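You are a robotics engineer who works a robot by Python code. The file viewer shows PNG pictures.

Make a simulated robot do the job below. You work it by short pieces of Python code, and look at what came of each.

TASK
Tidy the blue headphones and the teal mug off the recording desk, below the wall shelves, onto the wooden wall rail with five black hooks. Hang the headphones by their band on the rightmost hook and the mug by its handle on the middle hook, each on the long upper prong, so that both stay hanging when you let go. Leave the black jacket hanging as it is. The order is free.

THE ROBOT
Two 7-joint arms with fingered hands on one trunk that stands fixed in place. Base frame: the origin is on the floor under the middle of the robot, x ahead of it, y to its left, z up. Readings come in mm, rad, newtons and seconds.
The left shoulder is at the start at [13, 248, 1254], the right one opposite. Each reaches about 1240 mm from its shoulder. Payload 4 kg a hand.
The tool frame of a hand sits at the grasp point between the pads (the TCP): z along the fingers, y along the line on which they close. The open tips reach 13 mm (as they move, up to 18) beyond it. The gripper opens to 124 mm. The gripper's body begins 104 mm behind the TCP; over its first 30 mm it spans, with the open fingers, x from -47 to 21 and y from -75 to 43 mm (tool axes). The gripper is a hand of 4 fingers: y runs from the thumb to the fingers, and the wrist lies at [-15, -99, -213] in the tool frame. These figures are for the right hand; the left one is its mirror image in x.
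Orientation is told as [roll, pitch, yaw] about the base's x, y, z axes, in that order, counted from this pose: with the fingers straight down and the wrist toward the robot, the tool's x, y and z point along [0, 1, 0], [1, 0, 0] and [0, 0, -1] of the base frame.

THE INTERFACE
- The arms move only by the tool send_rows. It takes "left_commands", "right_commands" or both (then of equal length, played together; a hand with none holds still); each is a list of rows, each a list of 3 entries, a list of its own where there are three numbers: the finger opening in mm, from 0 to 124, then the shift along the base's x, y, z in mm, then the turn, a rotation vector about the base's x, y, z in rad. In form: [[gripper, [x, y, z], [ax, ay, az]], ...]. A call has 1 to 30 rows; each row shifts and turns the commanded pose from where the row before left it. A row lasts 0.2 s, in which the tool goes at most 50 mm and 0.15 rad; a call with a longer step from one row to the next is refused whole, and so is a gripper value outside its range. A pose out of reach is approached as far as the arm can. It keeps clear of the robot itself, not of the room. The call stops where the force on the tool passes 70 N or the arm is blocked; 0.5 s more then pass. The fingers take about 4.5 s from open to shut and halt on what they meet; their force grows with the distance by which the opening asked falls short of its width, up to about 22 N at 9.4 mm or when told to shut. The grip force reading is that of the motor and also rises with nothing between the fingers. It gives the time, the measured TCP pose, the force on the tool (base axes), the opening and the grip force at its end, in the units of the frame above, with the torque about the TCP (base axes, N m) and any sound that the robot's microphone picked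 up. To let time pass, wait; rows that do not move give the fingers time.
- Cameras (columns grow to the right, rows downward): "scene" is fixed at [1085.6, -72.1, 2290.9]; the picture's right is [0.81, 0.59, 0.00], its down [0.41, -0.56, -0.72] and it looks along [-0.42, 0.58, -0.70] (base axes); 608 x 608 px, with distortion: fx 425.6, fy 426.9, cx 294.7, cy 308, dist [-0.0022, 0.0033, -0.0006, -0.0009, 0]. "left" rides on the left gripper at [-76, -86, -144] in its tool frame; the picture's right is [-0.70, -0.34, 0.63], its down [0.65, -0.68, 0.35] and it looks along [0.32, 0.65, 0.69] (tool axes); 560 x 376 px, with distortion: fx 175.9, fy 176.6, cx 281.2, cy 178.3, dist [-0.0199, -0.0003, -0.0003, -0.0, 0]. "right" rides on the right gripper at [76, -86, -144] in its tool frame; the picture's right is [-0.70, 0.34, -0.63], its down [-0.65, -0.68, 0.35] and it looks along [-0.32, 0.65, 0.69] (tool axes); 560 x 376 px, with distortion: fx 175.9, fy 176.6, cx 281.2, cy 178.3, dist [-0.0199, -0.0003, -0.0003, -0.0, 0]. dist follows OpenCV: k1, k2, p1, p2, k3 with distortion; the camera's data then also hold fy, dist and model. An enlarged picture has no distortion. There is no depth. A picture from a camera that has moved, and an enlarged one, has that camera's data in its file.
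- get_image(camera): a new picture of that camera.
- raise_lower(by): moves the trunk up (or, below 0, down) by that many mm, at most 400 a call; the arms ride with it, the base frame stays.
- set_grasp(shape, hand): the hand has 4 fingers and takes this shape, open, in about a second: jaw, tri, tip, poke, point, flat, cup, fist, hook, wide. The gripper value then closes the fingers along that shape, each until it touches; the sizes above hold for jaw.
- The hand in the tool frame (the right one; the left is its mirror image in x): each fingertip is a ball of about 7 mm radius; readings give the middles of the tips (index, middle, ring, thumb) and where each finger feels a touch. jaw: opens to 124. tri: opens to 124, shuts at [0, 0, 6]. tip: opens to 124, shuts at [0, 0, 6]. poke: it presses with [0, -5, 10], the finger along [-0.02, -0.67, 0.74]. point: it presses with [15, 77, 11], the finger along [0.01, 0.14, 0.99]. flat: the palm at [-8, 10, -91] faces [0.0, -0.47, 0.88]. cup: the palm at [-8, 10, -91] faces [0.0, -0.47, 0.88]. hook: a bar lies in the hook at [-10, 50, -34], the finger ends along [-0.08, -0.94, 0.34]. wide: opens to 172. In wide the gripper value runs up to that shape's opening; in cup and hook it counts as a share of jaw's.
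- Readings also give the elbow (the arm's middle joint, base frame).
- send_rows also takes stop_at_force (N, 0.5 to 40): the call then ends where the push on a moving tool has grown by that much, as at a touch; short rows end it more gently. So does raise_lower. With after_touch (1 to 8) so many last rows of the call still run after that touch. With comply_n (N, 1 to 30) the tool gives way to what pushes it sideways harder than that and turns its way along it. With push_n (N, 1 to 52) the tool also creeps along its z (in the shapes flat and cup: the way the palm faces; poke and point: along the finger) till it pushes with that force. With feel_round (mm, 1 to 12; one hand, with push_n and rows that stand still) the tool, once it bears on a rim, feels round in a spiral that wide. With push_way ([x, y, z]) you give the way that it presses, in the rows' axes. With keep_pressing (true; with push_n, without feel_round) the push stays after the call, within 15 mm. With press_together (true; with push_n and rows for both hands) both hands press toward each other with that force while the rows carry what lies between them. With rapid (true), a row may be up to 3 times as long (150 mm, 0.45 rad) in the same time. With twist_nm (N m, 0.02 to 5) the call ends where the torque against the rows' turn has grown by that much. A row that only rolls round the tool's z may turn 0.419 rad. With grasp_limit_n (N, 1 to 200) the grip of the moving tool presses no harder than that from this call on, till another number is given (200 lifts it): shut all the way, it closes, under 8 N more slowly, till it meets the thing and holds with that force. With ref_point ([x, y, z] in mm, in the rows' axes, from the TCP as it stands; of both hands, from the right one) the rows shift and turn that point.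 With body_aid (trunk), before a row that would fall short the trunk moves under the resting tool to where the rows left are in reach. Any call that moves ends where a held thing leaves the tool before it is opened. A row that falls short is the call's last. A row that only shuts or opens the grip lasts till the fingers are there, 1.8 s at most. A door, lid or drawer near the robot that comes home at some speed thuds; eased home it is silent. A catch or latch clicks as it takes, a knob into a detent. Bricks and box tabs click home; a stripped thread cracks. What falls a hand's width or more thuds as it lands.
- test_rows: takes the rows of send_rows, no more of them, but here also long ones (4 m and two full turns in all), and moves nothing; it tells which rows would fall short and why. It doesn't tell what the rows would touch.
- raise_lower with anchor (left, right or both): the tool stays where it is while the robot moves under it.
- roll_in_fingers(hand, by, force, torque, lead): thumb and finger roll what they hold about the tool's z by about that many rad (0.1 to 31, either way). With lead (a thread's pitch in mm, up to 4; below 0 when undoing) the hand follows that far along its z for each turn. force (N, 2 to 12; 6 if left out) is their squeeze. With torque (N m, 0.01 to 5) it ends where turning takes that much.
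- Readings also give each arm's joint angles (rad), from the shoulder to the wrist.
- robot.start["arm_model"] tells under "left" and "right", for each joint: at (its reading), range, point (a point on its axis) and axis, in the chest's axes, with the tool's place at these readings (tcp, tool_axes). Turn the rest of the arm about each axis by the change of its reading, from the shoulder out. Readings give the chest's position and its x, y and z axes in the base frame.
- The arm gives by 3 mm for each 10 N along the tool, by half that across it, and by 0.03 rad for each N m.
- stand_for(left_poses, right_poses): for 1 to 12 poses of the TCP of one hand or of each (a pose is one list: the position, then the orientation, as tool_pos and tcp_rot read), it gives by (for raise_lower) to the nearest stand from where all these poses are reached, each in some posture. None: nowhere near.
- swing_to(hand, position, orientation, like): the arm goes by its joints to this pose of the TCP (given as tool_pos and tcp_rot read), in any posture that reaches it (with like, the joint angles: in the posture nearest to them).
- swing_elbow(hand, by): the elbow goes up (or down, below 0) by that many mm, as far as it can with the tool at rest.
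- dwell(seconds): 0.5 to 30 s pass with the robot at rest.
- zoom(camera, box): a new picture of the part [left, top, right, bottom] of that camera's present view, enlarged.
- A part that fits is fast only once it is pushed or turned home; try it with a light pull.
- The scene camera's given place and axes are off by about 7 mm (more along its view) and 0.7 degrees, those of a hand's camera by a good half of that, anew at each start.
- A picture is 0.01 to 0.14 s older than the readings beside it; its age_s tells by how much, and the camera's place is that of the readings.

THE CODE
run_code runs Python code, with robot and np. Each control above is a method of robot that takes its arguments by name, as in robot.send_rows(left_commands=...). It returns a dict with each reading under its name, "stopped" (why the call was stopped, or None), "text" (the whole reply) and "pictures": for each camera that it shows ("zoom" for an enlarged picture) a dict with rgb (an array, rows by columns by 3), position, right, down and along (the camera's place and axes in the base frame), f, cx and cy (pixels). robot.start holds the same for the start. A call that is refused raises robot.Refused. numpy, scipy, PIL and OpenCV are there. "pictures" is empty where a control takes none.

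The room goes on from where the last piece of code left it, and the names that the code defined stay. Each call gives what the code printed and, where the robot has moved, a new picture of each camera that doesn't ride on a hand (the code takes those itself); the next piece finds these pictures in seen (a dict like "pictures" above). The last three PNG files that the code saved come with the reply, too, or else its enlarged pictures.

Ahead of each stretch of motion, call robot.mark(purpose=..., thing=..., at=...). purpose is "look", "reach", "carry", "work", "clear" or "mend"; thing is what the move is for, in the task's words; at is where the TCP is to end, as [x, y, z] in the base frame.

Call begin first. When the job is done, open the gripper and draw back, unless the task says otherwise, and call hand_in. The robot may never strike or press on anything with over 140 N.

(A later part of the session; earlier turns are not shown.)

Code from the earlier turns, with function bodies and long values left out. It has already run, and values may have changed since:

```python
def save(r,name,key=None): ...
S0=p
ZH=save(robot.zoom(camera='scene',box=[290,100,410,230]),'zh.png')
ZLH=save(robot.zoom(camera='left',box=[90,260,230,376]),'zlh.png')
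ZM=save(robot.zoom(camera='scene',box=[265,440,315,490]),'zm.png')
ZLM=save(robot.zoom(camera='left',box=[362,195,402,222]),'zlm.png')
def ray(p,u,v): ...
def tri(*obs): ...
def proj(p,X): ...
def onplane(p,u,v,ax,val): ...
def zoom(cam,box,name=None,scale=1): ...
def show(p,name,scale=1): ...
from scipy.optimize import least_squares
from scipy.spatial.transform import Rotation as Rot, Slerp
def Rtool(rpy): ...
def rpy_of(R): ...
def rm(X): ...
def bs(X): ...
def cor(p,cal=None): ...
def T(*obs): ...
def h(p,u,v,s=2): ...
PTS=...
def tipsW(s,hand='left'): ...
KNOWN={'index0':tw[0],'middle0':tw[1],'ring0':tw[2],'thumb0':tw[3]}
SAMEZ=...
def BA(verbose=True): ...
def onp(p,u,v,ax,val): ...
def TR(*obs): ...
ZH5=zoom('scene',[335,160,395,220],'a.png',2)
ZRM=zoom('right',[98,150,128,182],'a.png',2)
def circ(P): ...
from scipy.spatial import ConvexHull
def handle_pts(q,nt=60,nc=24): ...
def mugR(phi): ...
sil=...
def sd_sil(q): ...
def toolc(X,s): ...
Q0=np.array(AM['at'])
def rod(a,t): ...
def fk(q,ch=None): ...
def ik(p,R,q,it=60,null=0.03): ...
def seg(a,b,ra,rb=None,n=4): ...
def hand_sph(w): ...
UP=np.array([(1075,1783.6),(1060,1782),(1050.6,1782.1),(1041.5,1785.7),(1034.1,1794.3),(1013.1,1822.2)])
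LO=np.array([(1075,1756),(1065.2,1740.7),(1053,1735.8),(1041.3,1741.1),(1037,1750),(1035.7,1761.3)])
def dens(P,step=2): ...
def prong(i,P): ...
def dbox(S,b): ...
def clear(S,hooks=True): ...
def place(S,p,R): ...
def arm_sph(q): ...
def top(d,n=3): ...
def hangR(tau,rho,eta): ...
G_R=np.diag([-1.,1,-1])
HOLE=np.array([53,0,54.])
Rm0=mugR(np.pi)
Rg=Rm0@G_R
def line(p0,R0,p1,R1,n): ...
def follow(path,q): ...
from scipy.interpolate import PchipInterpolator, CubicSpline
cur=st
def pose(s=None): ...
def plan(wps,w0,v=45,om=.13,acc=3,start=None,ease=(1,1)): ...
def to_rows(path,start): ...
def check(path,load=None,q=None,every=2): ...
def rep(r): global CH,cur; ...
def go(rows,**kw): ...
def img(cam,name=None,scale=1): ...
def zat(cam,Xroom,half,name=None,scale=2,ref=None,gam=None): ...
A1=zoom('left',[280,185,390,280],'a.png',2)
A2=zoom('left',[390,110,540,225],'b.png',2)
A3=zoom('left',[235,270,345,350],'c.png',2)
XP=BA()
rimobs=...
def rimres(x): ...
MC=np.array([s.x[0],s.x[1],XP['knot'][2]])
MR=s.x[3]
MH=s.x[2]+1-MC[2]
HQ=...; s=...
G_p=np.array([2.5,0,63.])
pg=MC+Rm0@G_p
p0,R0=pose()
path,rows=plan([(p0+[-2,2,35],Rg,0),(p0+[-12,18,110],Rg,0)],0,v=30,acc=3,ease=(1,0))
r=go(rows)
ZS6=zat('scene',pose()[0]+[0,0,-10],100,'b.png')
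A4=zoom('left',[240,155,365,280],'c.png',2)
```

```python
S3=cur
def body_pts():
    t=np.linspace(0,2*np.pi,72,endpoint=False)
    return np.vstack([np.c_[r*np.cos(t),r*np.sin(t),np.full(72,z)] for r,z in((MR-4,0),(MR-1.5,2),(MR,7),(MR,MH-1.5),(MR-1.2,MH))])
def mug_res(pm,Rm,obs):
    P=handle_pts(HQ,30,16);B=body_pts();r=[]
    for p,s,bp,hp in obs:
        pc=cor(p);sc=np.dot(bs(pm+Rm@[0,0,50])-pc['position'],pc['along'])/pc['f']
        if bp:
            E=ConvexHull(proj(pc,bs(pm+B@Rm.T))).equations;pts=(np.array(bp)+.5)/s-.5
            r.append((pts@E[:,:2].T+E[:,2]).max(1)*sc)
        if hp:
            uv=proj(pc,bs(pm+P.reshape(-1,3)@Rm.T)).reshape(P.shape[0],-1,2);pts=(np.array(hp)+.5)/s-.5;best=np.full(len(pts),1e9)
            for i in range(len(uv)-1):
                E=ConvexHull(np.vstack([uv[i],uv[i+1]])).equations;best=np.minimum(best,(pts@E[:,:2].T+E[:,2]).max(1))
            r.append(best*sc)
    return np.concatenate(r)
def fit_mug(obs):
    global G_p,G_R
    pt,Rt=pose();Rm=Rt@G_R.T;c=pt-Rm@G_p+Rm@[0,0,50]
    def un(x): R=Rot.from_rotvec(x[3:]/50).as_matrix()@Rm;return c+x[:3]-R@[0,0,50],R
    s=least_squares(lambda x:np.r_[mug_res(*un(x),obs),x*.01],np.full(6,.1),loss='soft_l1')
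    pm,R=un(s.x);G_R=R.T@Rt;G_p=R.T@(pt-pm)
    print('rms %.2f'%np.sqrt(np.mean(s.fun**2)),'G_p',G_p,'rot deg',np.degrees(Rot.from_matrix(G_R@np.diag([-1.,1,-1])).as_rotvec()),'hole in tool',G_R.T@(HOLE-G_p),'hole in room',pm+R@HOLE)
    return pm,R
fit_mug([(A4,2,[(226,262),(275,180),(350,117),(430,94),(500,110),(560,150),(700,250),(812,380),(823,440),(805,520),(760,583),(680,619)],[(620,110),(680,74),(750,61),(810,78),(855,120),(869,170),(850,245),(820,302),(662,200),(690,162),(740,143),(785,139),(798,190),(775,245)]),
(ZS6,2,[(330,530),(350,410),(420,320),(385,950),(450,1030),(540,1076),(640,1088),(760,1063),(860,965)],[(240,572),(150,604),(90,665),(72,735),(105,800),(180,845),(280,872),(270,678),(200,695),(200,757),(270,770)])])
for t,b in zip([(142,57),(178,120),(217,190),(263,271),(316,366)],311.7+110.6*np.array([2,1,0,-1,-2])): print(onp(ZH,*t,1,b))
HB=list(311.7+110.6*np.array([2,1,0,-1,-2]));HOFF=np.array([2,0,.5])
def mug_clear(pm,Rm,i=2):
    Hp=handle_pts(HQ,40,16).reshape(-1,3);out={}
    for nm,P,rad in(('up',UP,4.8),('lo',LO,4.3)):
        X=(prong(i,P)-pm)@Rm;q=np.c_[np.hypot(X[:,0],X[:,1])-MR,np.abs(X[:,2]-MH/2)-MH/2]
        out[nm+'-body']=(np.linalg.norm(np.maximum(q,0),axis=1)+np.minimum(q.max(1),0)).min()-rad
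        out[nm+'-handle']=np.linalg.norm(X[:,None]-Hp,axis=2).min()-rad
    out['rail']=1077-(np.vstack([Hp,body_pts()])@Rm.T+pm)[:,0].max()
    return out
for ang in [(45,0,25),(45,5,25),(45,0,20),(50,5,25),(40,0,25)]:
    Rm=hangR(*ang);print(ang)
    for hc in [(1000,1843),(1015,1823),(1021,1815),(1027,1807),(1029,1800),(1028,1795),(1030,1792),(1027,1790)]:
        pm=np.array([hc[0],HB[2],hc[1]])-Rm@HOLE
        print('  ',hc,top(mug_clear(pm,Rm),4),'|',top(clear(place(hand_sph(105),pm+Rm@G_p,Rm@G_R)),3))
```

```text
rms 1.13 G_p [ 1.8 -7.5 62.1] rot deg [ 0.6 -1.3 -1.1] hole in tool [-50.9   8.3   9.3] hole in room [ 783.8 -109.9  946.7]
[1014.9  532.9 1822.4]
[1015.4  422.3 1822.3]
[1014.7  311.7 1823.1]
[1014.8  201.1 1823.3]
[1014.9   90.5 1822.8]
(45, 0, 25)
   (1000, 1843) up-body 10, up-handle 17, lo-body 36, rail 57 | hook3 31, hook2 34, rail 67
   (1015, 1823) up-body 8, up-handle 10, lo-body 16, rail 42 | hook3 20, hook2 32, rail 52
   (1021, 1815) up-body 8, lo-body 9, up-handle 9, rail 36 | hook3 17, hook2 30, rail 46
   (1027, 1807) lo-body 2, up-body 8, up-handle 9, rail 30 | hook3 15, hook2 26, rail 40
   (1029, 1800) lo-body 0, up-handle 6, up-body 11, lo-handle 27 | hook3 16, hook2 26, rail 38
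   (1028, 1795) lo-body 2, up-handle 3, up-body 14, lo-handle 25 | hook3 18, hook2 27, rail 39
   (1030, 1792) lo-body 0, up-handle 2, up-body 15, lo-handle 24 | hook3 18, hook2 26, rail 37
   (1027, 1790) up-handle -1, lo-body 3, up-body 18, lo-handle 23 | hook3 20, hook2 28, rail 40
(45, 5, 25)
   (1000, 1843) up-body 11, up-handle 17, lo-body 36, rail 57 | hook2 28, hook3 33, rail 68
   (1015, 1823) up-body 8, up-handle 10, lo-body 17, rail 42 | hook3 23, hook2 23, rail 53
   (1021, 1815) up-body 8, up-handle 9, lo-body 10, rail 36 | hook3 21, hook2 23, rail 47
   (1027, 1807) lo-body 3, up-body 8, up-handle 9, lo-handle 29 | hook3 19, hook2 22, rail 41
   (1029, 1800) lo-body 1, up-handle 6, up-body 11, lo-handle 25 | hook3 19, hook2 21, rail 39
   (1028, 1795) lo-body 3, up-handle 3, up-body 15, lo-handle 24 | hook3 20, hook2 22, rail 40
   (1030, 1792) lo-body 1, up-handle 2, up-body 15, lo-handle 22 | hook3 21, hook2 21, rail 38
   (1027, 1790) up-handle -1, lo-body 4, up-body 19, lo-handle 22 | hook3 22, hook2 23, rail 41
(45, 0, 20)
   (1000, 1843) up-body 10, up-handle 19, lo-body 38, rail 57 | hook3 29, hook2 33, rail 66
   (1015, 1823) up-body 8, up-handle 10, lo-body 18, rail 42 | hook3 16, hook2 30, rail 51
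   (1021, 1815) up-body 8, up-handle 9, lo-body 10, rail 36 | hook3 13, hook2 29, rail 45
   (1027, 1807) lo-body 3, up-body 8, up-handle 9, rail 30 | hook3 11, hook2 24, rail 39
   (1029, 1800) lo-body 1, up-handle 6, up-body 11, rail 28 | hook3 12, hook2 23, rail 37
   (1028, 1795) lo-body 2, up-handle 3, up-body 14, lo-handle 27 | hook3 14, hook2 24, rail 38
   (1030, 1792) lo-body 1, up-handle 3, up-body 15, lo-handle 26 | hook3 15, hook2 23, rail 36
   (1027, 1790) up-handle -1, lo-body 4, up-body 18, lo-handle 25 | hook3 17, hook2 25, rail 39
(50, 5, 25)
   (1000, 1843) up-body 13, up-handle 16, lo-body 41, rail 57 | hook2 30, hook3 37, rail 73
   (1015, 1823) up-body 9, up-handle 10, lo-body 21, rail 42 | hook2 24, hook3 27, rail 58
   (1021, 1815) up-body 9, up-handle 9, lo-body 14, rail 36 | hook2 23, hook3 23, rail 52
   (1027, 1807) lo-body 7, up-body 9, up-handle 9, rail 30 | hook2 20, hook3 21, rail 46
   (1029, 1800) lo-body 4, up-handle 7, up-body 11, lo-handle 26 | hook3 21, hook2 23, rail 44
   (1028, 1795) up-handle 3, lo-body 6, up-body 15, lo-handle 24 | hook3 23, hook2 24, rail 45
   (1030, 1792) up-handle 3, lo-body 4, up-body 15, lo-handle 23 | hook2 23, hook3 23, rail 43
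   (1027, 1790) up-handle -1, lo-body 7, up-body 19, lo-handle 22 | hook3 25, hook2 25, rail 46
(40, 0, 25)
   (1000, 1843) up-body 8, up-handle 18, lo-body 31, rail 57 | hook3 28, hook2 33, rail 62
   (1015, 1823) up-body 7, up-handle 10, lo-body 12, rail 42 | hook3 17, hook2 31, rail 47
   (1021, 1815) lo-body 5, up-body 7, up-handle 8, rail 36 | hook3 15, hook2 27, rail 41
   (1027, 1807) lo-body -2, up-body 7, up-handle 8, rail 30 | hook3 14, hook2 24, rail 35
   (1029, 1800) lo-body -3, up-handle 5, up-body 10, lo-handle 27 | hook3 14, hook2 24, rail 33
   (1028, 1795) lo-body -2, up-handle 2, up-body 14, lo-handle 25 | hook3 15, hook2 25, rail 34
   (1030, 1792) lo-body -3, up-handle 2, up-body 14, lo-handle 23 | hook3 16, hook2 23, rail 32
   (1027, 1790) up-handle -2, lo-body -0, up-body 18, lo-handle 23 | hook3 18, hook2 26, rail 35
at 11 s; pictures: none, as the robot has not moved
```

```python
RmH=hangR(47,5,25)
def tcp_for(hole,Rm=None):
    Rm=RmH if Rm is None else Rm
    pm=np.array(hole,float)-Rm@HOLE;return pm+Rm@G_p,Rm@G_R
def mug_sph():
    P=np.vstack([body_pts()[::3],handle_pts(HQ,12,6).reshape(-1,3)]+[np.c_[body_pts()[144:216:3,:2],np.full(24,z)] for z in(25,45,60,80)]);return np.c_[(P-G_p)@G_R,np.zeros(len(P))]
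p0,R0=pose()
pH,RH=tcp_for([988,HB[2],1856])
sl=Slerp([0,1],Rot.from_matrix([R0,RH]));SR=lambda s:sl(s).as_matrix()
print(pH)
path,rows=plan([(np.array([800,10,1250]),SR(.28),0),(np.array([815,200,1600]),SR(.72),0),(pH+[-65,-15,-15],SR(.97),0),(pH,RH,0)],0,v=42,om=.115,acc=3)
print(len(rows));check(path,(mug_sph(),88))
print(robot.test_rows(left_commands=to_rows(path[::2]+path[-1:],(p0,R0)))['text'])
```

```text
[ 943.   319.9 1830.5]
29
0 [833.  -98.7 965.9] hand: kb 114, sh1 143 | arm: sh1 148, jack3 165 | load: kb 62, desk 114 | e 0 [-0.8, 1.9, 0.5, 1.8, 2.2, -0.6, -0.7]
2 [ 824.8  -82.5 1014.2] hand: sh1 128, kb 150 | arm: sh1 134, jack3 164 | load: kb 91, desk 161 | e 0 [-0.6, 1.8, 0.4, 1.8, 2.1, -0.7, -0.5]
4 [ 812.8  -54.9 1091.1] hand: sh1 133, wall 207 | arm: side 113, sh1 142 | load: kb 160, sh1 222 | e 0 [-0.3, 1.7, 0.3, 1.9, 2.0, -0.8, -0.3]
6 [ 803.9  -25.2 1167.6] hand: sh1 111, wall 213 | arm: side 88, jack3 156 | load: sh1 160, wall 239 | e 0 [-0.1, 1.5, 0.3, 1.9, 1.9, -1.1, 0.0]
8 [ 800.     7.1 1243.5] hand: sh1 89, jack3 200 | arm: side 88, jack3 149 | load: sh1 124, wall 241 | e 0 [-0.0, 1.4, 0.5, 1.9, 1.8, -1.3, 0.3]
10 [ 800.5   42.  1316.4] hand: sh1 116, jack3 168 | arm: side 89, jack3 136 | load: sh1 135, wall 239 | e 0 [0.0, 1.4, 0.6, 1.9, 1.8, -1.4, 0.5]
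12 [ 802.2   78.1 1383.2] hand: sh1 151, jack3 160 | arm: side 88, jack3 127 | load: sh1 151, wall 236 | e 0 [0.1, 1.4, 0.7, 1.8, 1.8, -1.5, 0.7]
14 [ 804.9  114.6 1446.9] hand: jack2 148, jack3 178 | arm: side 86, jack3 137 | load: sh1 176, wall 234 | e 0 [0.1, 1.4, 0.8, 1.8, 1.8, -1.6, 0.9]
16 [ 808.6  151.2 1510.2] hand: jack2 136, jack1 191 | arm: side 82, jack2 142 | load: sh1 210, jack3 225 | e 0 [0.2, 1.5, 0.9, 1.7, 1.7, -1.6, 1.1]
18 [ 813.1  187.3 1575.7] hand: jack2 147, jack1 183 | arm: side 76, jack2 153 | load: jack2 221, jack3 223 | e 0 [0.2, 1.6, 0.9, 1.6, 1.7, -1.7, 1.3]
20 [ 820.1  222.5 1646.8] hand: jack2 131, hook3 171 | arm: side 72, jack2 181 | load: hook4 183, jack2 187 | e 0 [0.2, 1.7, 0.9, 1.5, 1.7, -1.7, 1.5]
22 [ 833.8  256.  1721. ] hand: jack2 131, hook3 139 | arm: side 76, jack1 208 | load: hook4 141, hook3 155 | e 0 [0.2, 1.8, 0.9, 1.3, 1.7, -1.8, 1.6]
24 [ 858.8  289.9 1791.8] hand: hook3 110, hook2 123 | arm: side 102, jack1 229 | load: hook3 100, hook4 108 | e 0 [0.2, 2.0, 0.8, 1.0, 1.8, -1.8, 1.7]
26 [ 912.7  314.8 1826.6] hand: hook3 58, hook2 64 | arm: side 145, hook2 215 | load: hook3 48, hook4 78 | e 0 [-0.0, 2.2, 0.8, 0.6, 1.8, -1.8, 1.6]
28 [ 943.   319.9 1830.5] hand: hook3 35, hook2 37 | arm: side 142, hook2 194 | load: hook3 23, hook4 64 | e 0 [-0.1, 2.3, 0.8, 0.4, 1.9, -1.8, 1.5]
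every row is in reach
left fingertips at the last pose, as now bent (base frame): [[458.0, 932.0, 1801.0], [449.0, 924.0, 1788.0], [433.0, 914.0, 1784.0], [439.0, 852.0, 1860.0]]
at 11 s; pictures: scene
```

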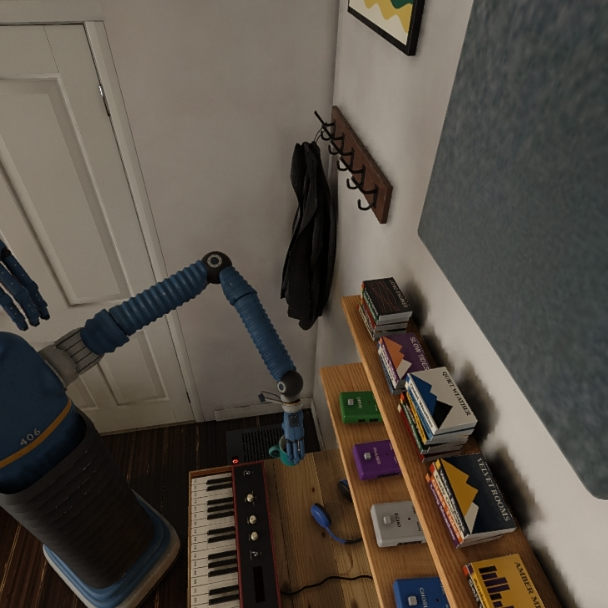

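```python
def worst_elbow(path):
    P=fk(Q0)[2];S=P[1];l1=np.linalg.norm(P[3]-P[1]);l2=np.linalg.norm(P[5]-P[3]);out=[]
    for p,R,g in path:
        w=p+R@[15,-99,-213];d=np.linalg.norm(w-S);u=(w-S)/d;x=(d*d+l1*l1-l2*l2)/(2*d);rr=np.sqrt(max(0,l1*l1-x*x))
        out.append((S+u*x)[1]+rr*np.sqrt(1-u[1]**2))
    return np.array(out)
print(worst_elbow(path))
print('door trim',onp(S0,205,420,2,0),onp(S0,100,436,2,0),onp(S0,260,415,2,0))
path,rows=plan([(np.array([815,-15,1250]),SR(.22),0),(np.array([845,150,1600]),SR(.66),0),(pH+[-50,-30,-20],SR(.96),0),(pH,RH,0)],0,v=42,om=.115,acc=3)
print(worst_elbow(path))
print(len(rows));check(path,(mug_sph(),88))
print(robot.test_rows(left_commands=to_rows(path[::2]+path[-1:],(p0,R0)))['text'])
```

```text
[430.7 439.8 453.3 470.7 487.4 503.3 518.1 531.8 544.  554.9 564.6 573.1 580.4 586.3 591.  594.2 595.9 596.  594.3 590.3 582.9 571.9 557.1 537.6 511.2 474.5
 438.2 405.7 383.3]
door trim [429.7 659.6   0. ] [-184.3  650.     0. ] [765.5 640.7   0. ]
[429.6 436.5 446.6 459.6 472.2 484.2 495.6 506.2 516.1 525.2 533.5 540.6 546.5 551.3 555.1 557.9 559.5 560.  559.2 556.9 553.  547.2 539.3 528.9 515.2 497.
 471.7 438.8 406.8 383.3]
30
0 [833.5 -99.5 966.1] hand: kb 114, sh1 141 | arm: sh1 147, jack3 165 | load: kb 62, desk 114 | e 0 [-0.8, 1.9, 0.5, 1.8, 2.2, -0.6, -0.7]
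2 [ 828.2  -87.1 1015.4] hand: sh1 120, kb 151 | arm: sh1 126, jack3 165 | load: kb 94, desk 163 | e 0 [-0.7, 1.9, 0.4, 1.8, 2.1, -0.7, -0.6]
4 [ 821.3  -65.6 1094.1] hand: sh1 114, wall 199 | arm: sh1 122, side 131 | load: kb 163, sh1 216 | e 0 [-0.4, 1.8, 0.4, 1.8, 2.1, -0.8, -0.4]
6 [ 816.7  -41.7 1172.2] hand: sh1 86, wall 204 | arm: side 103, sh1 153 | load: sh1 147, wall 228 | e 0 [-0.2, 1.7, 0.4, 1.8, 2.0, -1.0, -0.2]
8 [ 815.   -15.1 1249.6] hand: sh1 61, wall 199 | arm: side 90, jack3 147 | load: sh1 98, wall 227 | e 0 [-0.0, 1.6, 0.4, 1.8, 2.0, -1.1, 0.1]
10 [ 816.8   14.4 1325.5] hand: sh1 79, wall 190 | arm: side 87, jack3 135 | load: sh1 102, wall 223 | e 0 [0.1, 1.6, 0.5, 1.8, 1.9, -1.3, 0.3]
12 [ 821.2   44.4 1394.3] hand: sh1 110, wall 180 | arm: side 85, jack3 129 | load: sh1 116, wall 218 | e 0 [0.1, 1.6, 0.5, 1.7, 1.9, -1.3, 0.5]
14 [ 827.2   74.4 1457.4] hand: sh1 143, jack2 163 | arm: side 82, jack3 137 | load: sh1 133, sh2 204 | e 0 [0.2, 1.6, 0.6, 1.7, 1.9, -1.4, 0.7]
16 [ 834.3  105.1 1517.8] hand: jack2 143, wall 169 | arm: side 78, jack2 142 | load: sh1 163, sh2 190 | e 0 [0.2, 1.6, 0.6, 1.6, 1.9, -1.5, 0.9]
18 [ 842.1  137.6 1577.8] hand: jack2 144, wall 164 | arm: side 74, jack2 140 | load: sh2 197, wall 198 | e 0 [0.3, 1.7, 0.6, 1.5, 1.9, -1.5, 1.1]
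20 [ 849.9  172.  1639.2] hand: hook4 137, hook3 153 | arm: side 71, jack2 159 | load: hook4 162, hook5 170 | e 0 [0.3, 1.8, 0.6, 1.4, 1.9, -1.5, 1.3]
22 [ 858.   207.2 1700.4] hand: hook3 124, hook4 124 | arm: side 74, jack1 184 | load: hook4 133, hook5 152 | e 0 [0.3, 1.9, 0.6, 1.3, 1.9, -1.6, 1.4]
24 [ 870.1  245.2 1759.1] hand: hook3 100, hook4 121 | arm: side 90, jack1 204 | load: hook4 91, hook3 114 | e 0 [0.2, 2.0, 0.6, 1.1, 1.9, -1.6, 1.6]
26 [ 893.4  290.6 1811.1] hand: hook3 75, hook2 92 | arm: side 128, hook2 217 | load: hook3 69, hook4 79 | e 0 [0.1, 2.2, 0.6, 0.8, 2.0, -1.7, 1.6]
28 [ 934.1  315.4 1828. ] hand: hook3 40, hook2 46 | arm: side 146, hook2 198 | load: hook3 31, hook4 65 | e 0 [-0.0, 2.3, 0.6, 0.5, 2.0, -1.7, 1.5]
29 [ 943.   319.9 1830.5] hand: hook3 35, hook2 37 | arm: side 142, hook2 194 | load: hook3 23, hook4 64 | e 0 [-0.1, 2.3, 0.7, 0.4, 2.0, -1.7, 1.5]
every row is in reach
left fingertips at the last pose, as now bent (base frame): [[458.0, 932.0, 1801.0], [449.0, 925.0, 1789.0], [433.0, 914.0, 1784.0], [439.0, 852.0, 1860.0]]
at 11 s; pictures: scene
```

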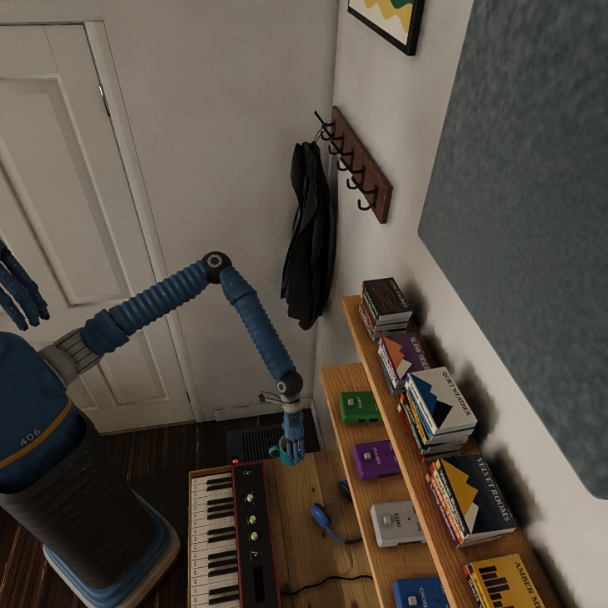

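```python
robot.mark(purpose='carry',thing='teal mug',at=bs(tcp_for([1030,HB[2],1790])[0]).tolist())
r=go(rows);print(pH,np.degrees(Rot.from_matrix(pose()[1]@RH.T).as_rotvec()))
S4=cur
L4=img('left','a.png',2)
ZS7=zat('scene',np.array([985,HB[2],1815]),95,'b.png')
A5=zoom('left',[240,130,380,270],'c.png',2)
```

```text
stopped None | t 17.7 | room [ 945.7  319.9 1830. ] | F [-0.1 -0.2 -2.3] tq [0.04, 0.02, -0.03] | w 87.7 gf 21.9 | elbow [ 496.8  380.8 1613.4] q [-0.101, 2.302, 0.628, 0.387, 2.056, -1.742, 1.466]
tips [[-6.9, 50.2, 4.9], [9.7, 49.9, 4.7], [25.5, 44.3, 0.7], [0.0, -47.7, 7.3]] {'left_touch': [[-7.3, 46.2, 5.2], [8.7, 46.0, 4.6], [24.2, 40.0, 0.8], [-2.5, -30.1, -29.3]], "left joints allow a turn about the tool's z of": [2.443, 0.0]}
chest [-25.8, 6.5, 1253.3]
[ 943.   319.9 1830.5] [-0.2  0.2 -0. ]
at 18 s; pictures: scene, a.png, b.png, c.png
```

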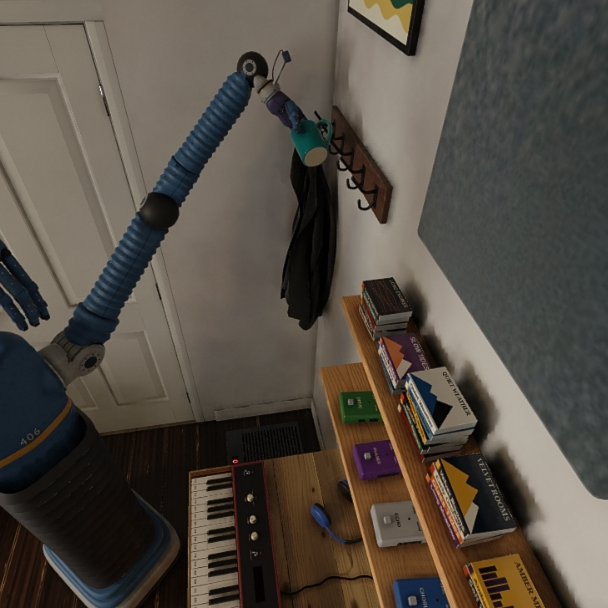

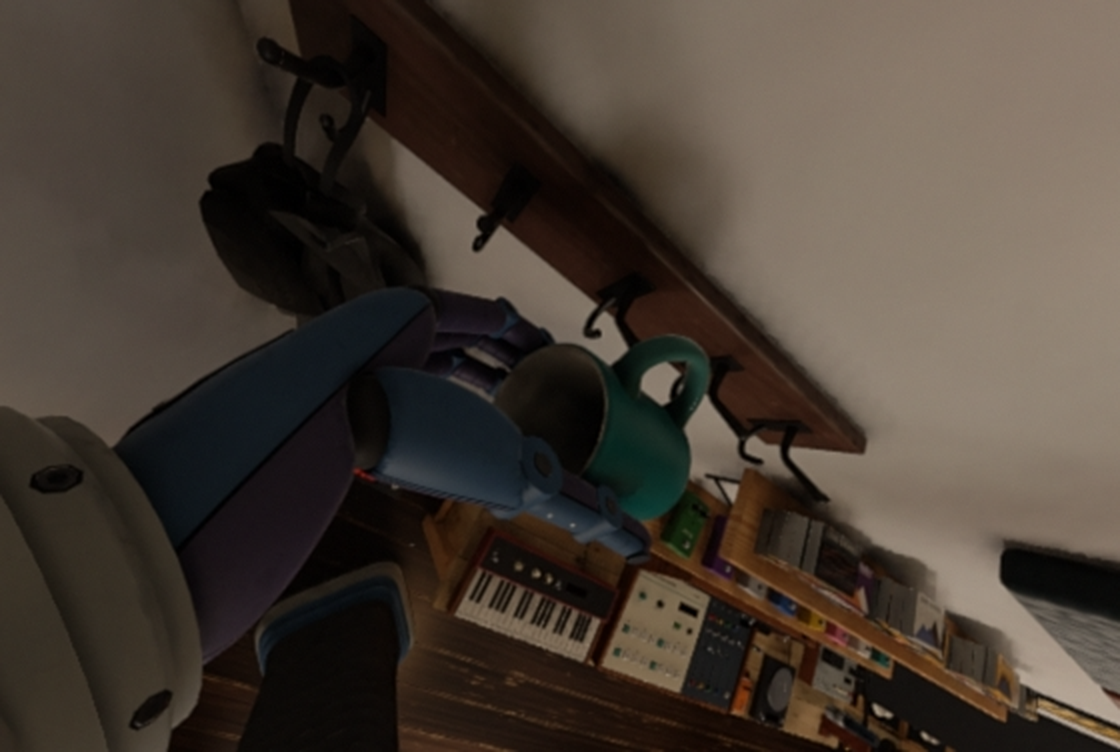

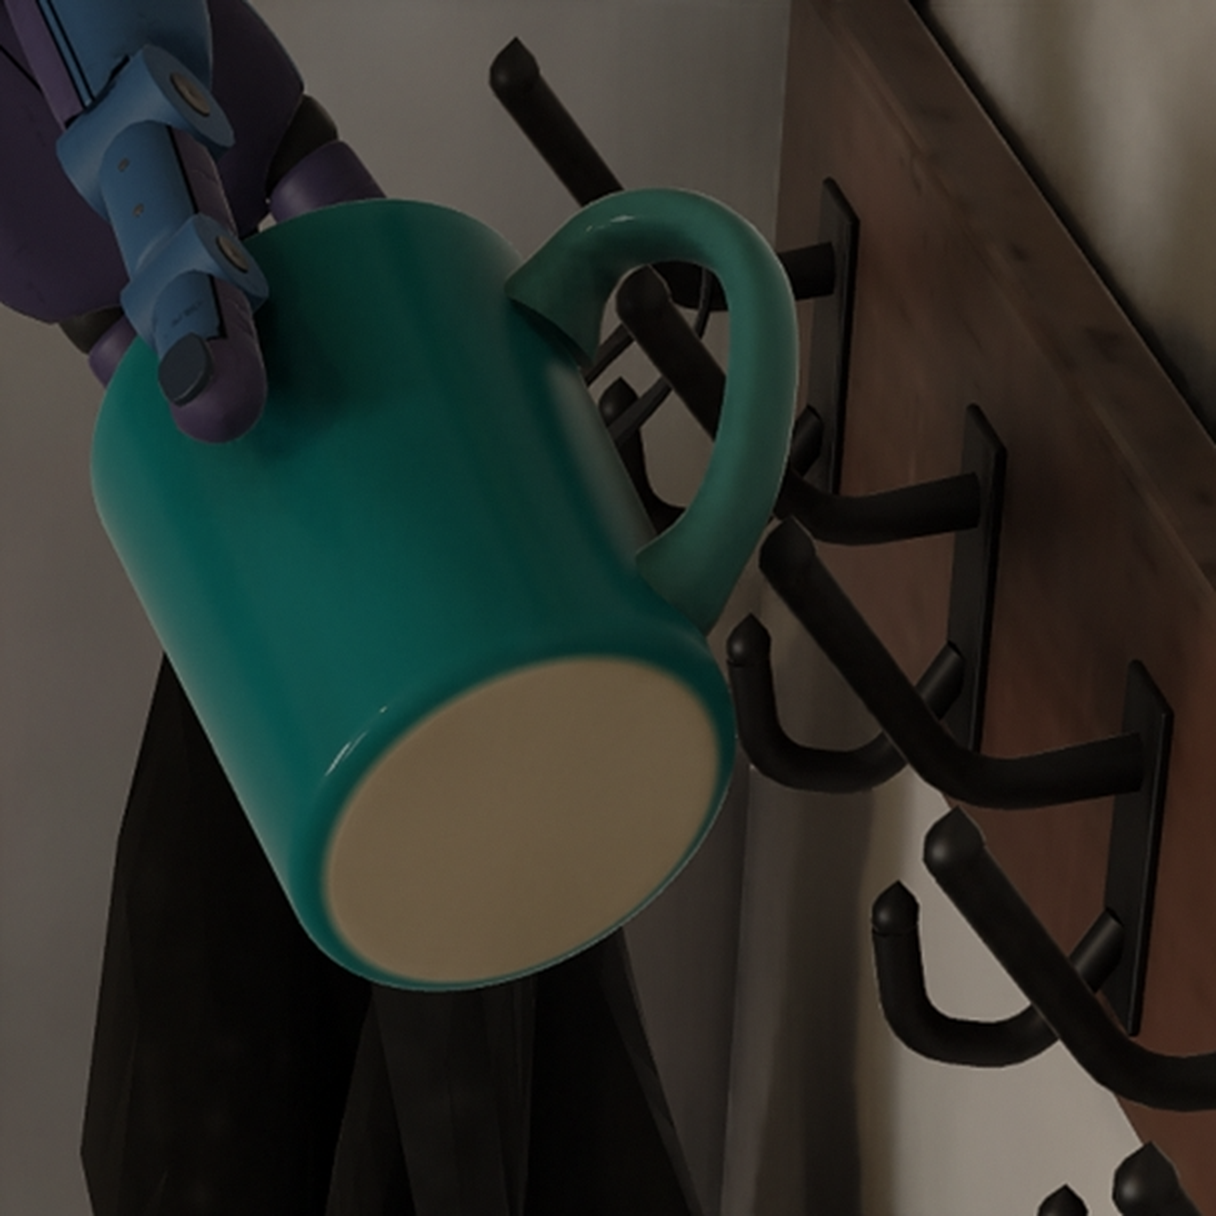

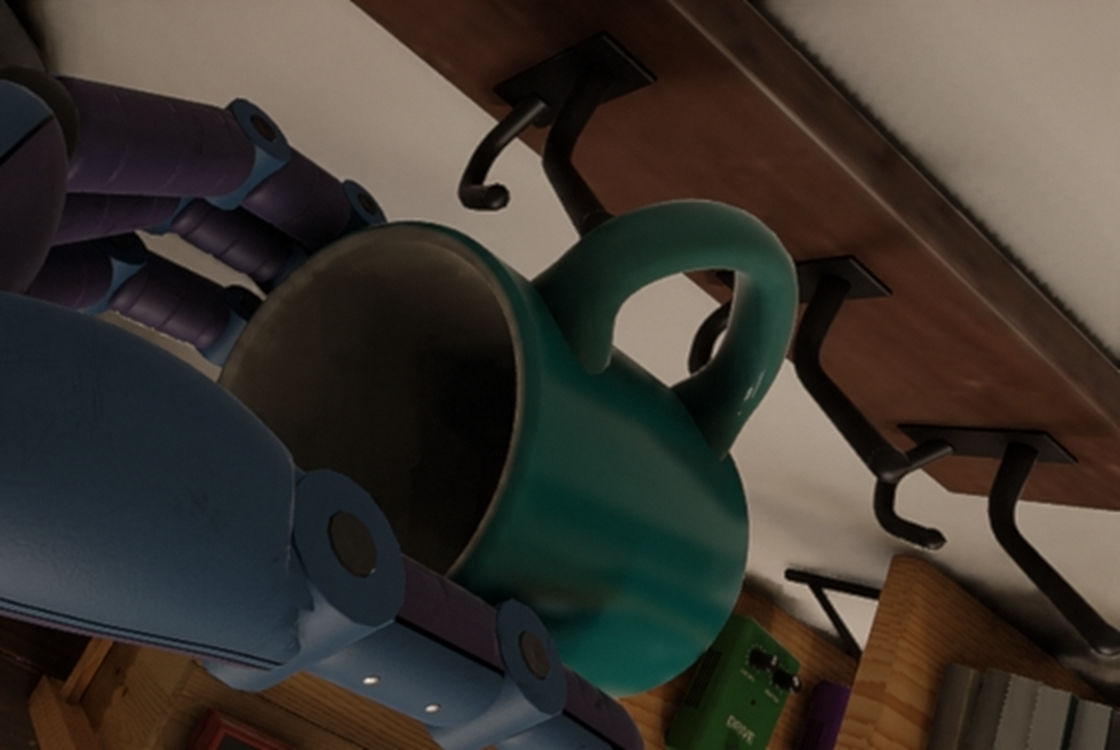

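```python
PTS['p3tr']+=[h(A5,657,79),h(ZS7,1174,713)];PTS['p3tl']+=[h(A5,603,32),h(ZS7,1139,659)]
PTS['p4tr']=[h(A5,892,293),h(ZH5,620,161)];PTS['p4tl']=[h(A5,851,256),h(ZH5,572,88)]
PTS['p5tr']=[h(A5,1077,462),h(ZH5,882,572)];PTS['p5tl']=[h(A5,1042,432),h(ZH5,828,488)]
PTS['lo3']=[h(A5,495,196),h(ZS7,895,912)];PTS['tip4']=[h(A5,890,465),h(ZS7,953,846)];PTS['lo5']=[h(A5,934,538),h(ZH5,487,828)]
PTS['thumb4']=[h(ZS7,220,398)];KNOWN['thumb4']=tipsW(S4)[3]
SAMEZ[-1]+=['p4tr','p4tl','p5tr','p5tl']
XP=BA(False)
for n in ('p3tr','p3tl','p4tr','p4tl','p5tr','p5tl','lo3','tip4','lo5','thumb4','knot','dbl'): print(n,rm(XP[n]))
print(rm(KNOWN['thumb4']))
b3=rm(XP['lo3'])[1];print('tip3',onp(*h(ZS7,787,553),1,b3))
OBS4=[(A5,2,[(222,372),(270,292),(340,240),(415,221),(480,243),(525,278),(650,372),(740,480),(748,540),(728,615),(680,672),(630,693)],[(580,240),(640,208),(700,199),(755,220),(790,260),(798,310),(770,390),(745,425),(616,320),(645,286),(690,270),(725,269),(732,310),(708,360)]),
(ZS7,2,[(92,450),(112,380),(300,216),(390,198),(470,217),(130,585),(230,782),(310,932),(430,991),(560,957),(680,850),(735,735),(610,440),(645,508)],[(560,232),(620,192),(700,194),(770,250),(799,350),(785,470),(750,565),(610,305),(660,262),(715,275),(731,340),(718,430),(690,505)])]
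pm,Rm=fit_mug(OBS4);print(mug_res(pm,Rm,OBS4))
```

```text
[[ 2.2 -6.5 -4.9  5.  13.5  1.9]
 [-0.8 -3.4 -0.7  1.  -4.4  2.8]
 [ 0.9 -0.4  3.7  3.2  3.5 -3. ]]
sd [[3.4 3.  2.  2.3 2.8 1.7]
 [0.7 0.9 1.3 1.7 1.2 2.2]
 [2.  2.2 2.2 2.5 2.2 2.4]]
p3tr [1078.1  301.1 1795.2]
p3tl [1078.1  322.  1795. ]
p4tr [1078.6  191.5 1795.3]
p4tl [1078.3  212.7 1795.3]
p5tr [1079.    81.9 1795.3]
p5tl [1079.   103.4 1795.1]
lo3 [1036.7  312.2 1758.7]
tip4 [1013.9  202.  1821.2]
lo5 [1037.6   92.3 1758.9]
thumb4 [ 916.6  293.2 1858.7]
knot [ 902.3 -191.2  783.3]
dbl [1080.3  -50.6  783.3]
[ 917.5  292.9 1858.4]
tip3 [1013.6  312.2 1821. ]
rms 1.36 G_p [ 2.  -6.4 64.4] rot deg [ 1.2 -3.1 -0.7] hole in tool [-50.3   6.7  13.3] hole in room [ 990.3  307.5 1854.6]
[-0.7 -0.1 -0.5 -0.3 -0.3 -0.6 -0.9 -0.5 -0.4 -0.5 -0.5 -1.5 -0.9  0.4  1.5  0.5 -0.2 -0.5  1.   2.   4.6  0.2 -0.9 -0.6  0.5 -0.8 -0.5 -0.7 -0.6 -0.2 -0.7
  0.4 -1.1 -1.8 -0.3 -0.6 -2.2 -0.6 -0.7 -0.5 -2.8  0.   2.   1.2 -0.6 -0.1  1.7  6.3  0.2 -0.4  1.2  1.  -0.2]
at 18 s; pictures: none, as the robot has not moved
```

```python
def handle_pts(q,nt=60,nc=24):
    w,t=q[-2:];th=np.linspace(-np.pi/2,np.pi/2,nt)
    rr=CubicSpline(np.linspace(-np.pi/2,np.pi/2,7),q[1:8],bc_type='natural')(th)
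    c=np.stack([MR+rr*np.cos(th),55+rr*np.sin(th)],1)
    tg=np.gradient(c,axis=0);tg/=np.linalg.norm(tg,axis=1)[:,None];n=np.stack([tg[:,1],-tg[:,0]],1)
    s=np.linspace(0,2*np.pi,nc,endpoint=False);f=lambda v:np.sign(v)*np.abs(v)**.8
    rz=c[:,None,:]+n[:,None,:]*(t/2*f(np.cos(s)))[None,:,None]
    return np.stack([rz[...,0],np.broadcast_to(w/2*f(np.sin(s)),rz.shape[:2]),rz[...,1]],-1)
OBS3=[(A4,2,[(226,262),(275,180),(350,117),(430,94),(500,110),(560,150),(700,250),(812,380),(823,440),(805,520),(760,583),(680,619)],[(620,110),(680,74),(750,61),(810,78),(855,120),(869,170),(850,245),(820,302),(662,200),(690,162),(740,143),(785,139),(798,190),(775,245)]),
(ZS6,2,[(330,530),(350,410),(420,320),(385,950),(450,1030),(540,1076),(640,1088),(760,1063),(860,965)],[(240,572),(150,604),(90,665),(72,735),(105,800),(180,845),(280,872),(270,678),(200,695),(200,757),(270,770)])]
p3,R3=pose(S3);Rm3=R3@G_R.T;pm3=p3-Rm3@G_p;pm4,Rm4=pm,Rm
def allres(x):
    global HQ,MR,MH
    HQ=np.r_[np.pi,x[12:21]];MR,MH=x[21:23];r=[]
    for k,(p_,R_,ob) in enumerate(((pm3,Rm3,OBS3),(pm4,Rm4,OBS4))):
        y=x[6*k:6*k+6];R=Rot.from_rotvec(y[3:]/50).as_matrix()@R_;r.append(mug_res(p_+R_@[0,0,50]+y[:3]-R@[0,0,50],R,ob))
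    return np.r_[np.concatenate(r),np.diff(x[12:19],2)*.05,(x[20]-7.5)*.3]
s=least_squares(allres,np.r_[np.full(12,.1),np.full(7,31.),14,7.5,39,94.5],loss='soft_l1',max_nfev=25)
print(s.x[12:],np.sqrt(np.mean(allres(s.x)**2)))
Hp=handle_pts(HQ,60,16).reshape(-1,3)
best=max(((min(np.hypot(Hp[:,0]-x,Hp[:,2]-z).min(),x-MR),x,z) for x in np.arange(45,62,.5) for z in np.arange(40,75,.5)));print(best)
HOLE=np.array([best[1],0,best[2]])
pm,Rm=fit_mug(OBS4)
HB=[532,422,312,202.1,92.4];HOFF=np.array([.8,0,-1.2])
import matplotlib
```

```text
[40.7 33.9 31.2 31.7 31.4 28.9 17.1 14.   8.6 38.8 94.9] 0.5450581747388618
(np.float64(13.66435012300581), np.float64(52.5), np.float64(56.5))
rms 0.42 G_p [ 1.7 -6.5 63.9] rot deg [ 1.8 -3.  -0.7] hole in tool [-50.3   6.8  10.2] hole in room [ 989.6  310.4 1855.6]
Traceback (most recent call last):
  File "code27", line 26, in <module>
    import matplotlib
ModuleNotFoundError: No module named 'matplotlib'
at 18 s; pictures: none, as the robot has not moved
```

```python
RmH=Rm.copy()
for z in range(1840,1782,-4):
    print(z,' '.join('%4.0f'%min(mug_clear(np.array([a,312,z])-RmH@HOLE,RmH).values()) for a in range(996,1044,3)))
print('    ',' '.join('%4d'%a for a in range(996,1044,3)))
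for hc in [(1014,1821),(1024,1806),(1031,1792),(1032,1788)]:
    print(hc,[round(min(mug_clear(np.array([hc[0],b,hc[1]])-RmH@HOLE,RmH).values()),1) for b in range(300,325,4)],top(mug_clear(np.array([hc[0],312,hc[1]])-RmH@HOLE,RmH)),top(clear(place(hand_sph(110),*tcp_for([hc[0],312,hc[1]])))))
```

```text
1840   15   12   10    7    4    1   -2   -4   -7  -10  -12  -15  -17  -19  -22  -24
1836   13   13   11    8    6    3    0   -2   -5   -7  -10  -12  -15  -17  -19  -22
1832   10   10   10   10    7    5    2   -0   -3   -5   -7  -10  -12  -15  -17  -19
1828    6    7    7    8    9    7    5    2   -0   -3   -5   -7  -10  -12  -15  -17
1824    3    3    4    5    7    9    7    4    2   -0   -3   -5   -7  -10  -12  -15
1820   -0   -0    1    2    4    6    8    7    4    2   -0   -3   -5   -7  -10  -12
1816   -3   -4   -3   -1    1    4    6    8    7    5    2   -0   -3   -5   -7  -10
1812   -4   -4   -4   -4   -1    1    3    6    8    7    5    2   -0   -3   -5   -8
1808   -4   -4   -4   -4   -4   -1    1    3    6    8    6    3   -0   -3   -6   -9
1804   -2   -4   -4   -4   -4   -4   -1    1    3    6    5    2   -1   -4   -7   -9
1800   -0   -2   -4   -4   -4   -4   -4   -1    1    3    5    2   -1   -4   -7  -10
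1796    2    0   -2   -4   -4   -4   -4   -4   -1    1    3    2   -1   -4   -7  -10
1792    5    2   -0   -2   -4   -4   -4   -4   -4   -2    1    3   -0   -3   -6   -9
1788    7    5    2    0   -2   -4   -4   -4   -4   -3   -1    1    0   -3   -6   -9
1784   10    7    5    2    0   -2   -4   -4   -4   -4   -4   -2    1   -2   -5   -8
      996  999 1002 1005 1008 1011 1014 1017 1020 1023 1026 1029 1032 1035 1038 1041
(1014, 1821) [np.float64(3.6), np.float64(6.4), np.float64(8.3), np.float64(8.7), np.float64(8.0), np.float64(5.8), np.float64(3.2)] up-body 9, up-handle 9, lo-body 19 hook2 22, hook3 25, rail 54
(1024, 1806) [np.float64(-0.4), np.float64(3.2), np.float64(5.8), np.float64(7.2), np.float64(6.3), np.float64(4.9), np.float64(2.5)] lo-body 7, up-handle 7, up-body 10 hook3 21, hook2 21, rail 44
(1031, 1792) [np.float64(-1.6), np.float64(1.2), np.float64(1.2), np.float64(0.6), np.float64(-0.0), np.float64(-0.6), np.float64(-1.2)] lo-body 1, up-handle 5, up-body 13 hook2 17, hook3 22, rail 37
(1032, 1788) [np.float64(-2.6), np.float64(-0.0), np.float64(0.7), np.float64(0.1), np.float64(-0.5), np.float64(-1.2), np.float64(-2.2)] lo-body 0, up-handle 3, up-body 14 hook2 17, hook3 23, rail 36
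at 18 s; pictures: none, as the robot has not moved
```

```python
hp=[(1002,312,1836),(1011.5,312,1824),(1022,312,1809),(1026.5,311.5,1797),(1029,311,1789),(1031,311,1783)]
path,rows=plan([(*tcp_for(x),0) for x in hp],0,v=6,acc=1)
print(len(rows))
robot.mark(purpose='carry',thing='teal mug',at=bs(path[-1][0]).tolist())
r=go(rows,stop_at_force=3.5);print(path[-1][0])
def mugpose():
    pt,Rt=pose();R=Rt@G_R.T;return pt-R@G_p,R
pm,Rm=mugpose();print('hole',pm+Rm@HOLE,top(mug_clear(pm,Rm)))
ZS8=zat('scene',np.array([1015,HB[2],1775]),95,'b.png',gam=.7)
A6=zoom('left',[240,130,380,270],'c.png',2)
```

```text
16
stopped None | t 22.4 | room [ 985.9  319.5 1758.7] | F [ 1.2  0.6 -0.6] tq [0.02, 0.02, -0.01] | w 87.8 gf 22.1 | elbow [ 511.4  439.4 1555.7] q [-0.007, 2.152, 0.593, 0.646, 1.986, -1.632, 1.553]
tips [[-8.1, 50.8, 6.0], [9.7, 49.9, 4.7], [26.6, 43.4, -0.4], [-0.3, -51.6, 5.9]] {'left_touch': [[-6.9, 45.6, 4.6], [8.4, 45.9, 4.6], [23.5, 38.8, 0.3], [-2.5, -30.2, -28.1]], "left joints allow a turn about the tool's z of": [2.618, -0.175]}
chest [-24.4, 6.4, 1253.1]
[ 987.1  320.5 1757.4]
hole [1029.9  310.1 1784.3] up-handle -1, lo-body 3, up-body 18
at 22 s; pictures: scene, b.png, c.png
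```

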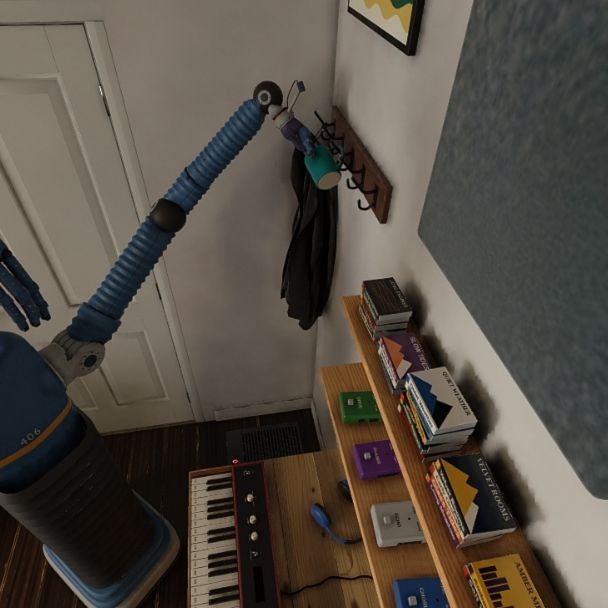

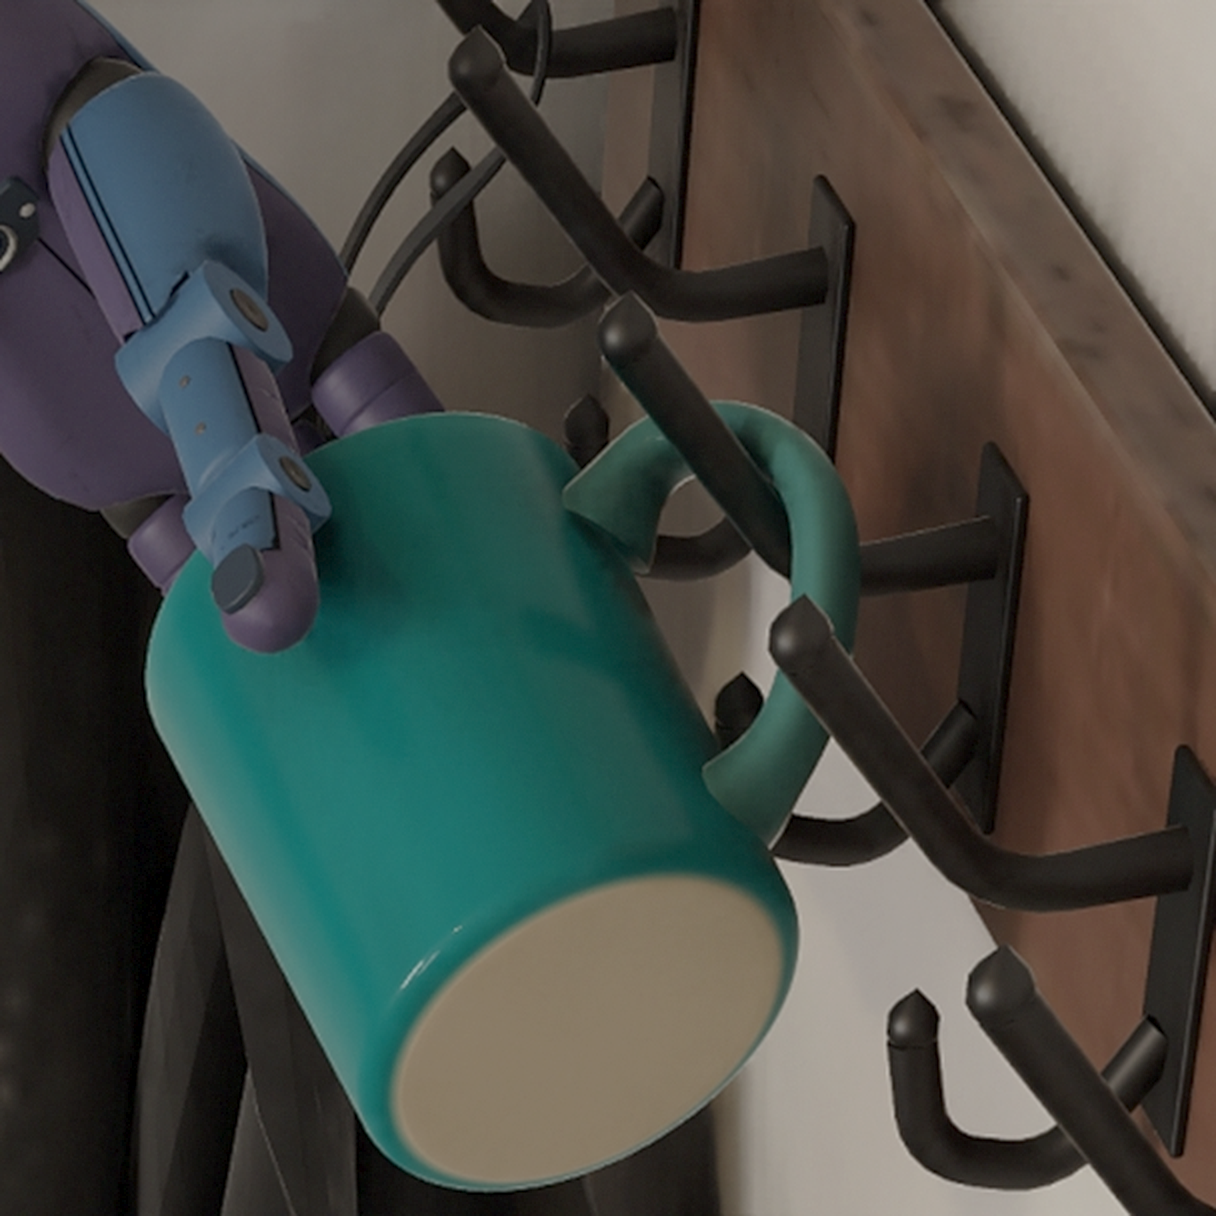

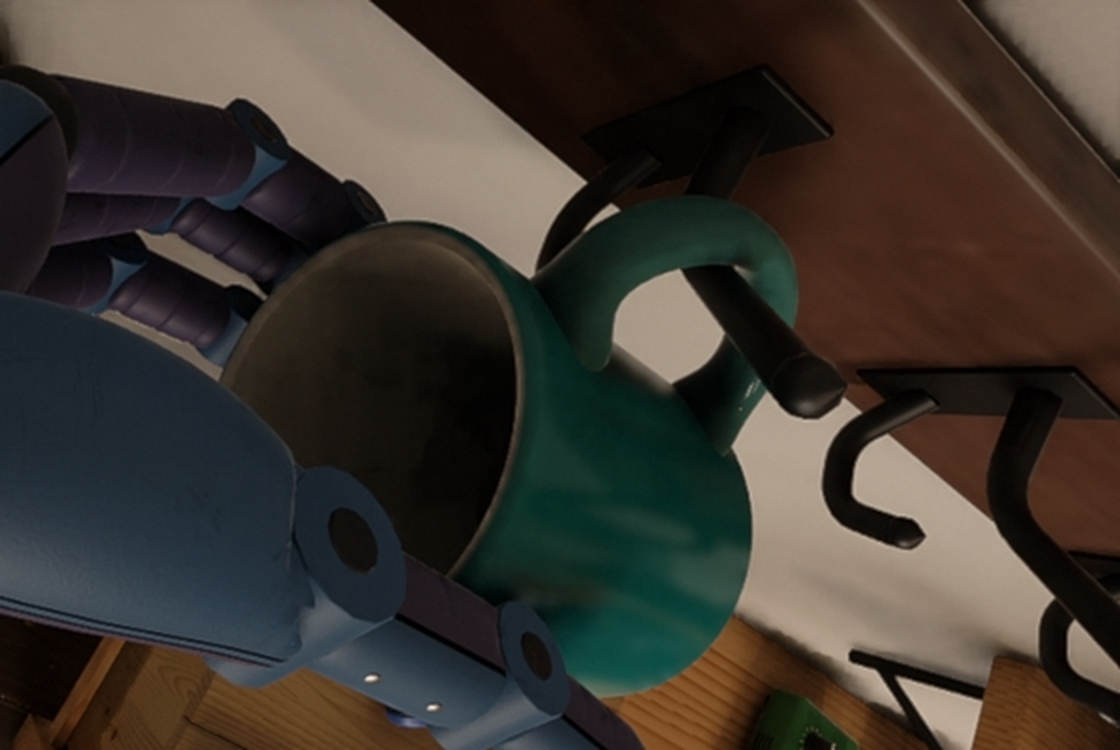

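```python
S5=cur
p0,R0=pose()
robot.mark(purpose='clear',thing='teal mug',at=bs(p0-R0[:,2]*70).tolist())
r=go([[118,[0,0,0],[0,0,0]]])
ZS9=zat('scene',np.array([1015,HB[2],1765]),105,'b.png',gam=.7)
A7=zoom('left',[230,120,390,290],'c.png',2)
```

```text
stopped None | t 24.0 | room [ 985.8  319.1 1758. ] | F [ 0.1 -0.6 -0.5] tq [-0.02, -0.01, 0.02] | w 114.5 gf 0.1 | elbow [ 507.6  442.3 1553.9] q [-0.005, 2.149, 0.593, 0.649, 1.984, -1.63, 1.555]
tips [[-8.0, 66.0, 5.6], [9.2, 65.8, 5.2], [26.7, 67.4, 0.6], [0.2, -66.2, 3.6]] {'left_mean force': [0.24, 0.39, -0.45], 'right_mean force': [-0.14, 0.09, -0.03], "left joints allow a turn about the tool's z of": [2.618, -0.175]}
chest [-24.6, 6.6, 1253.3]
at 24 s; pictures: scene, b.png, c.png
```

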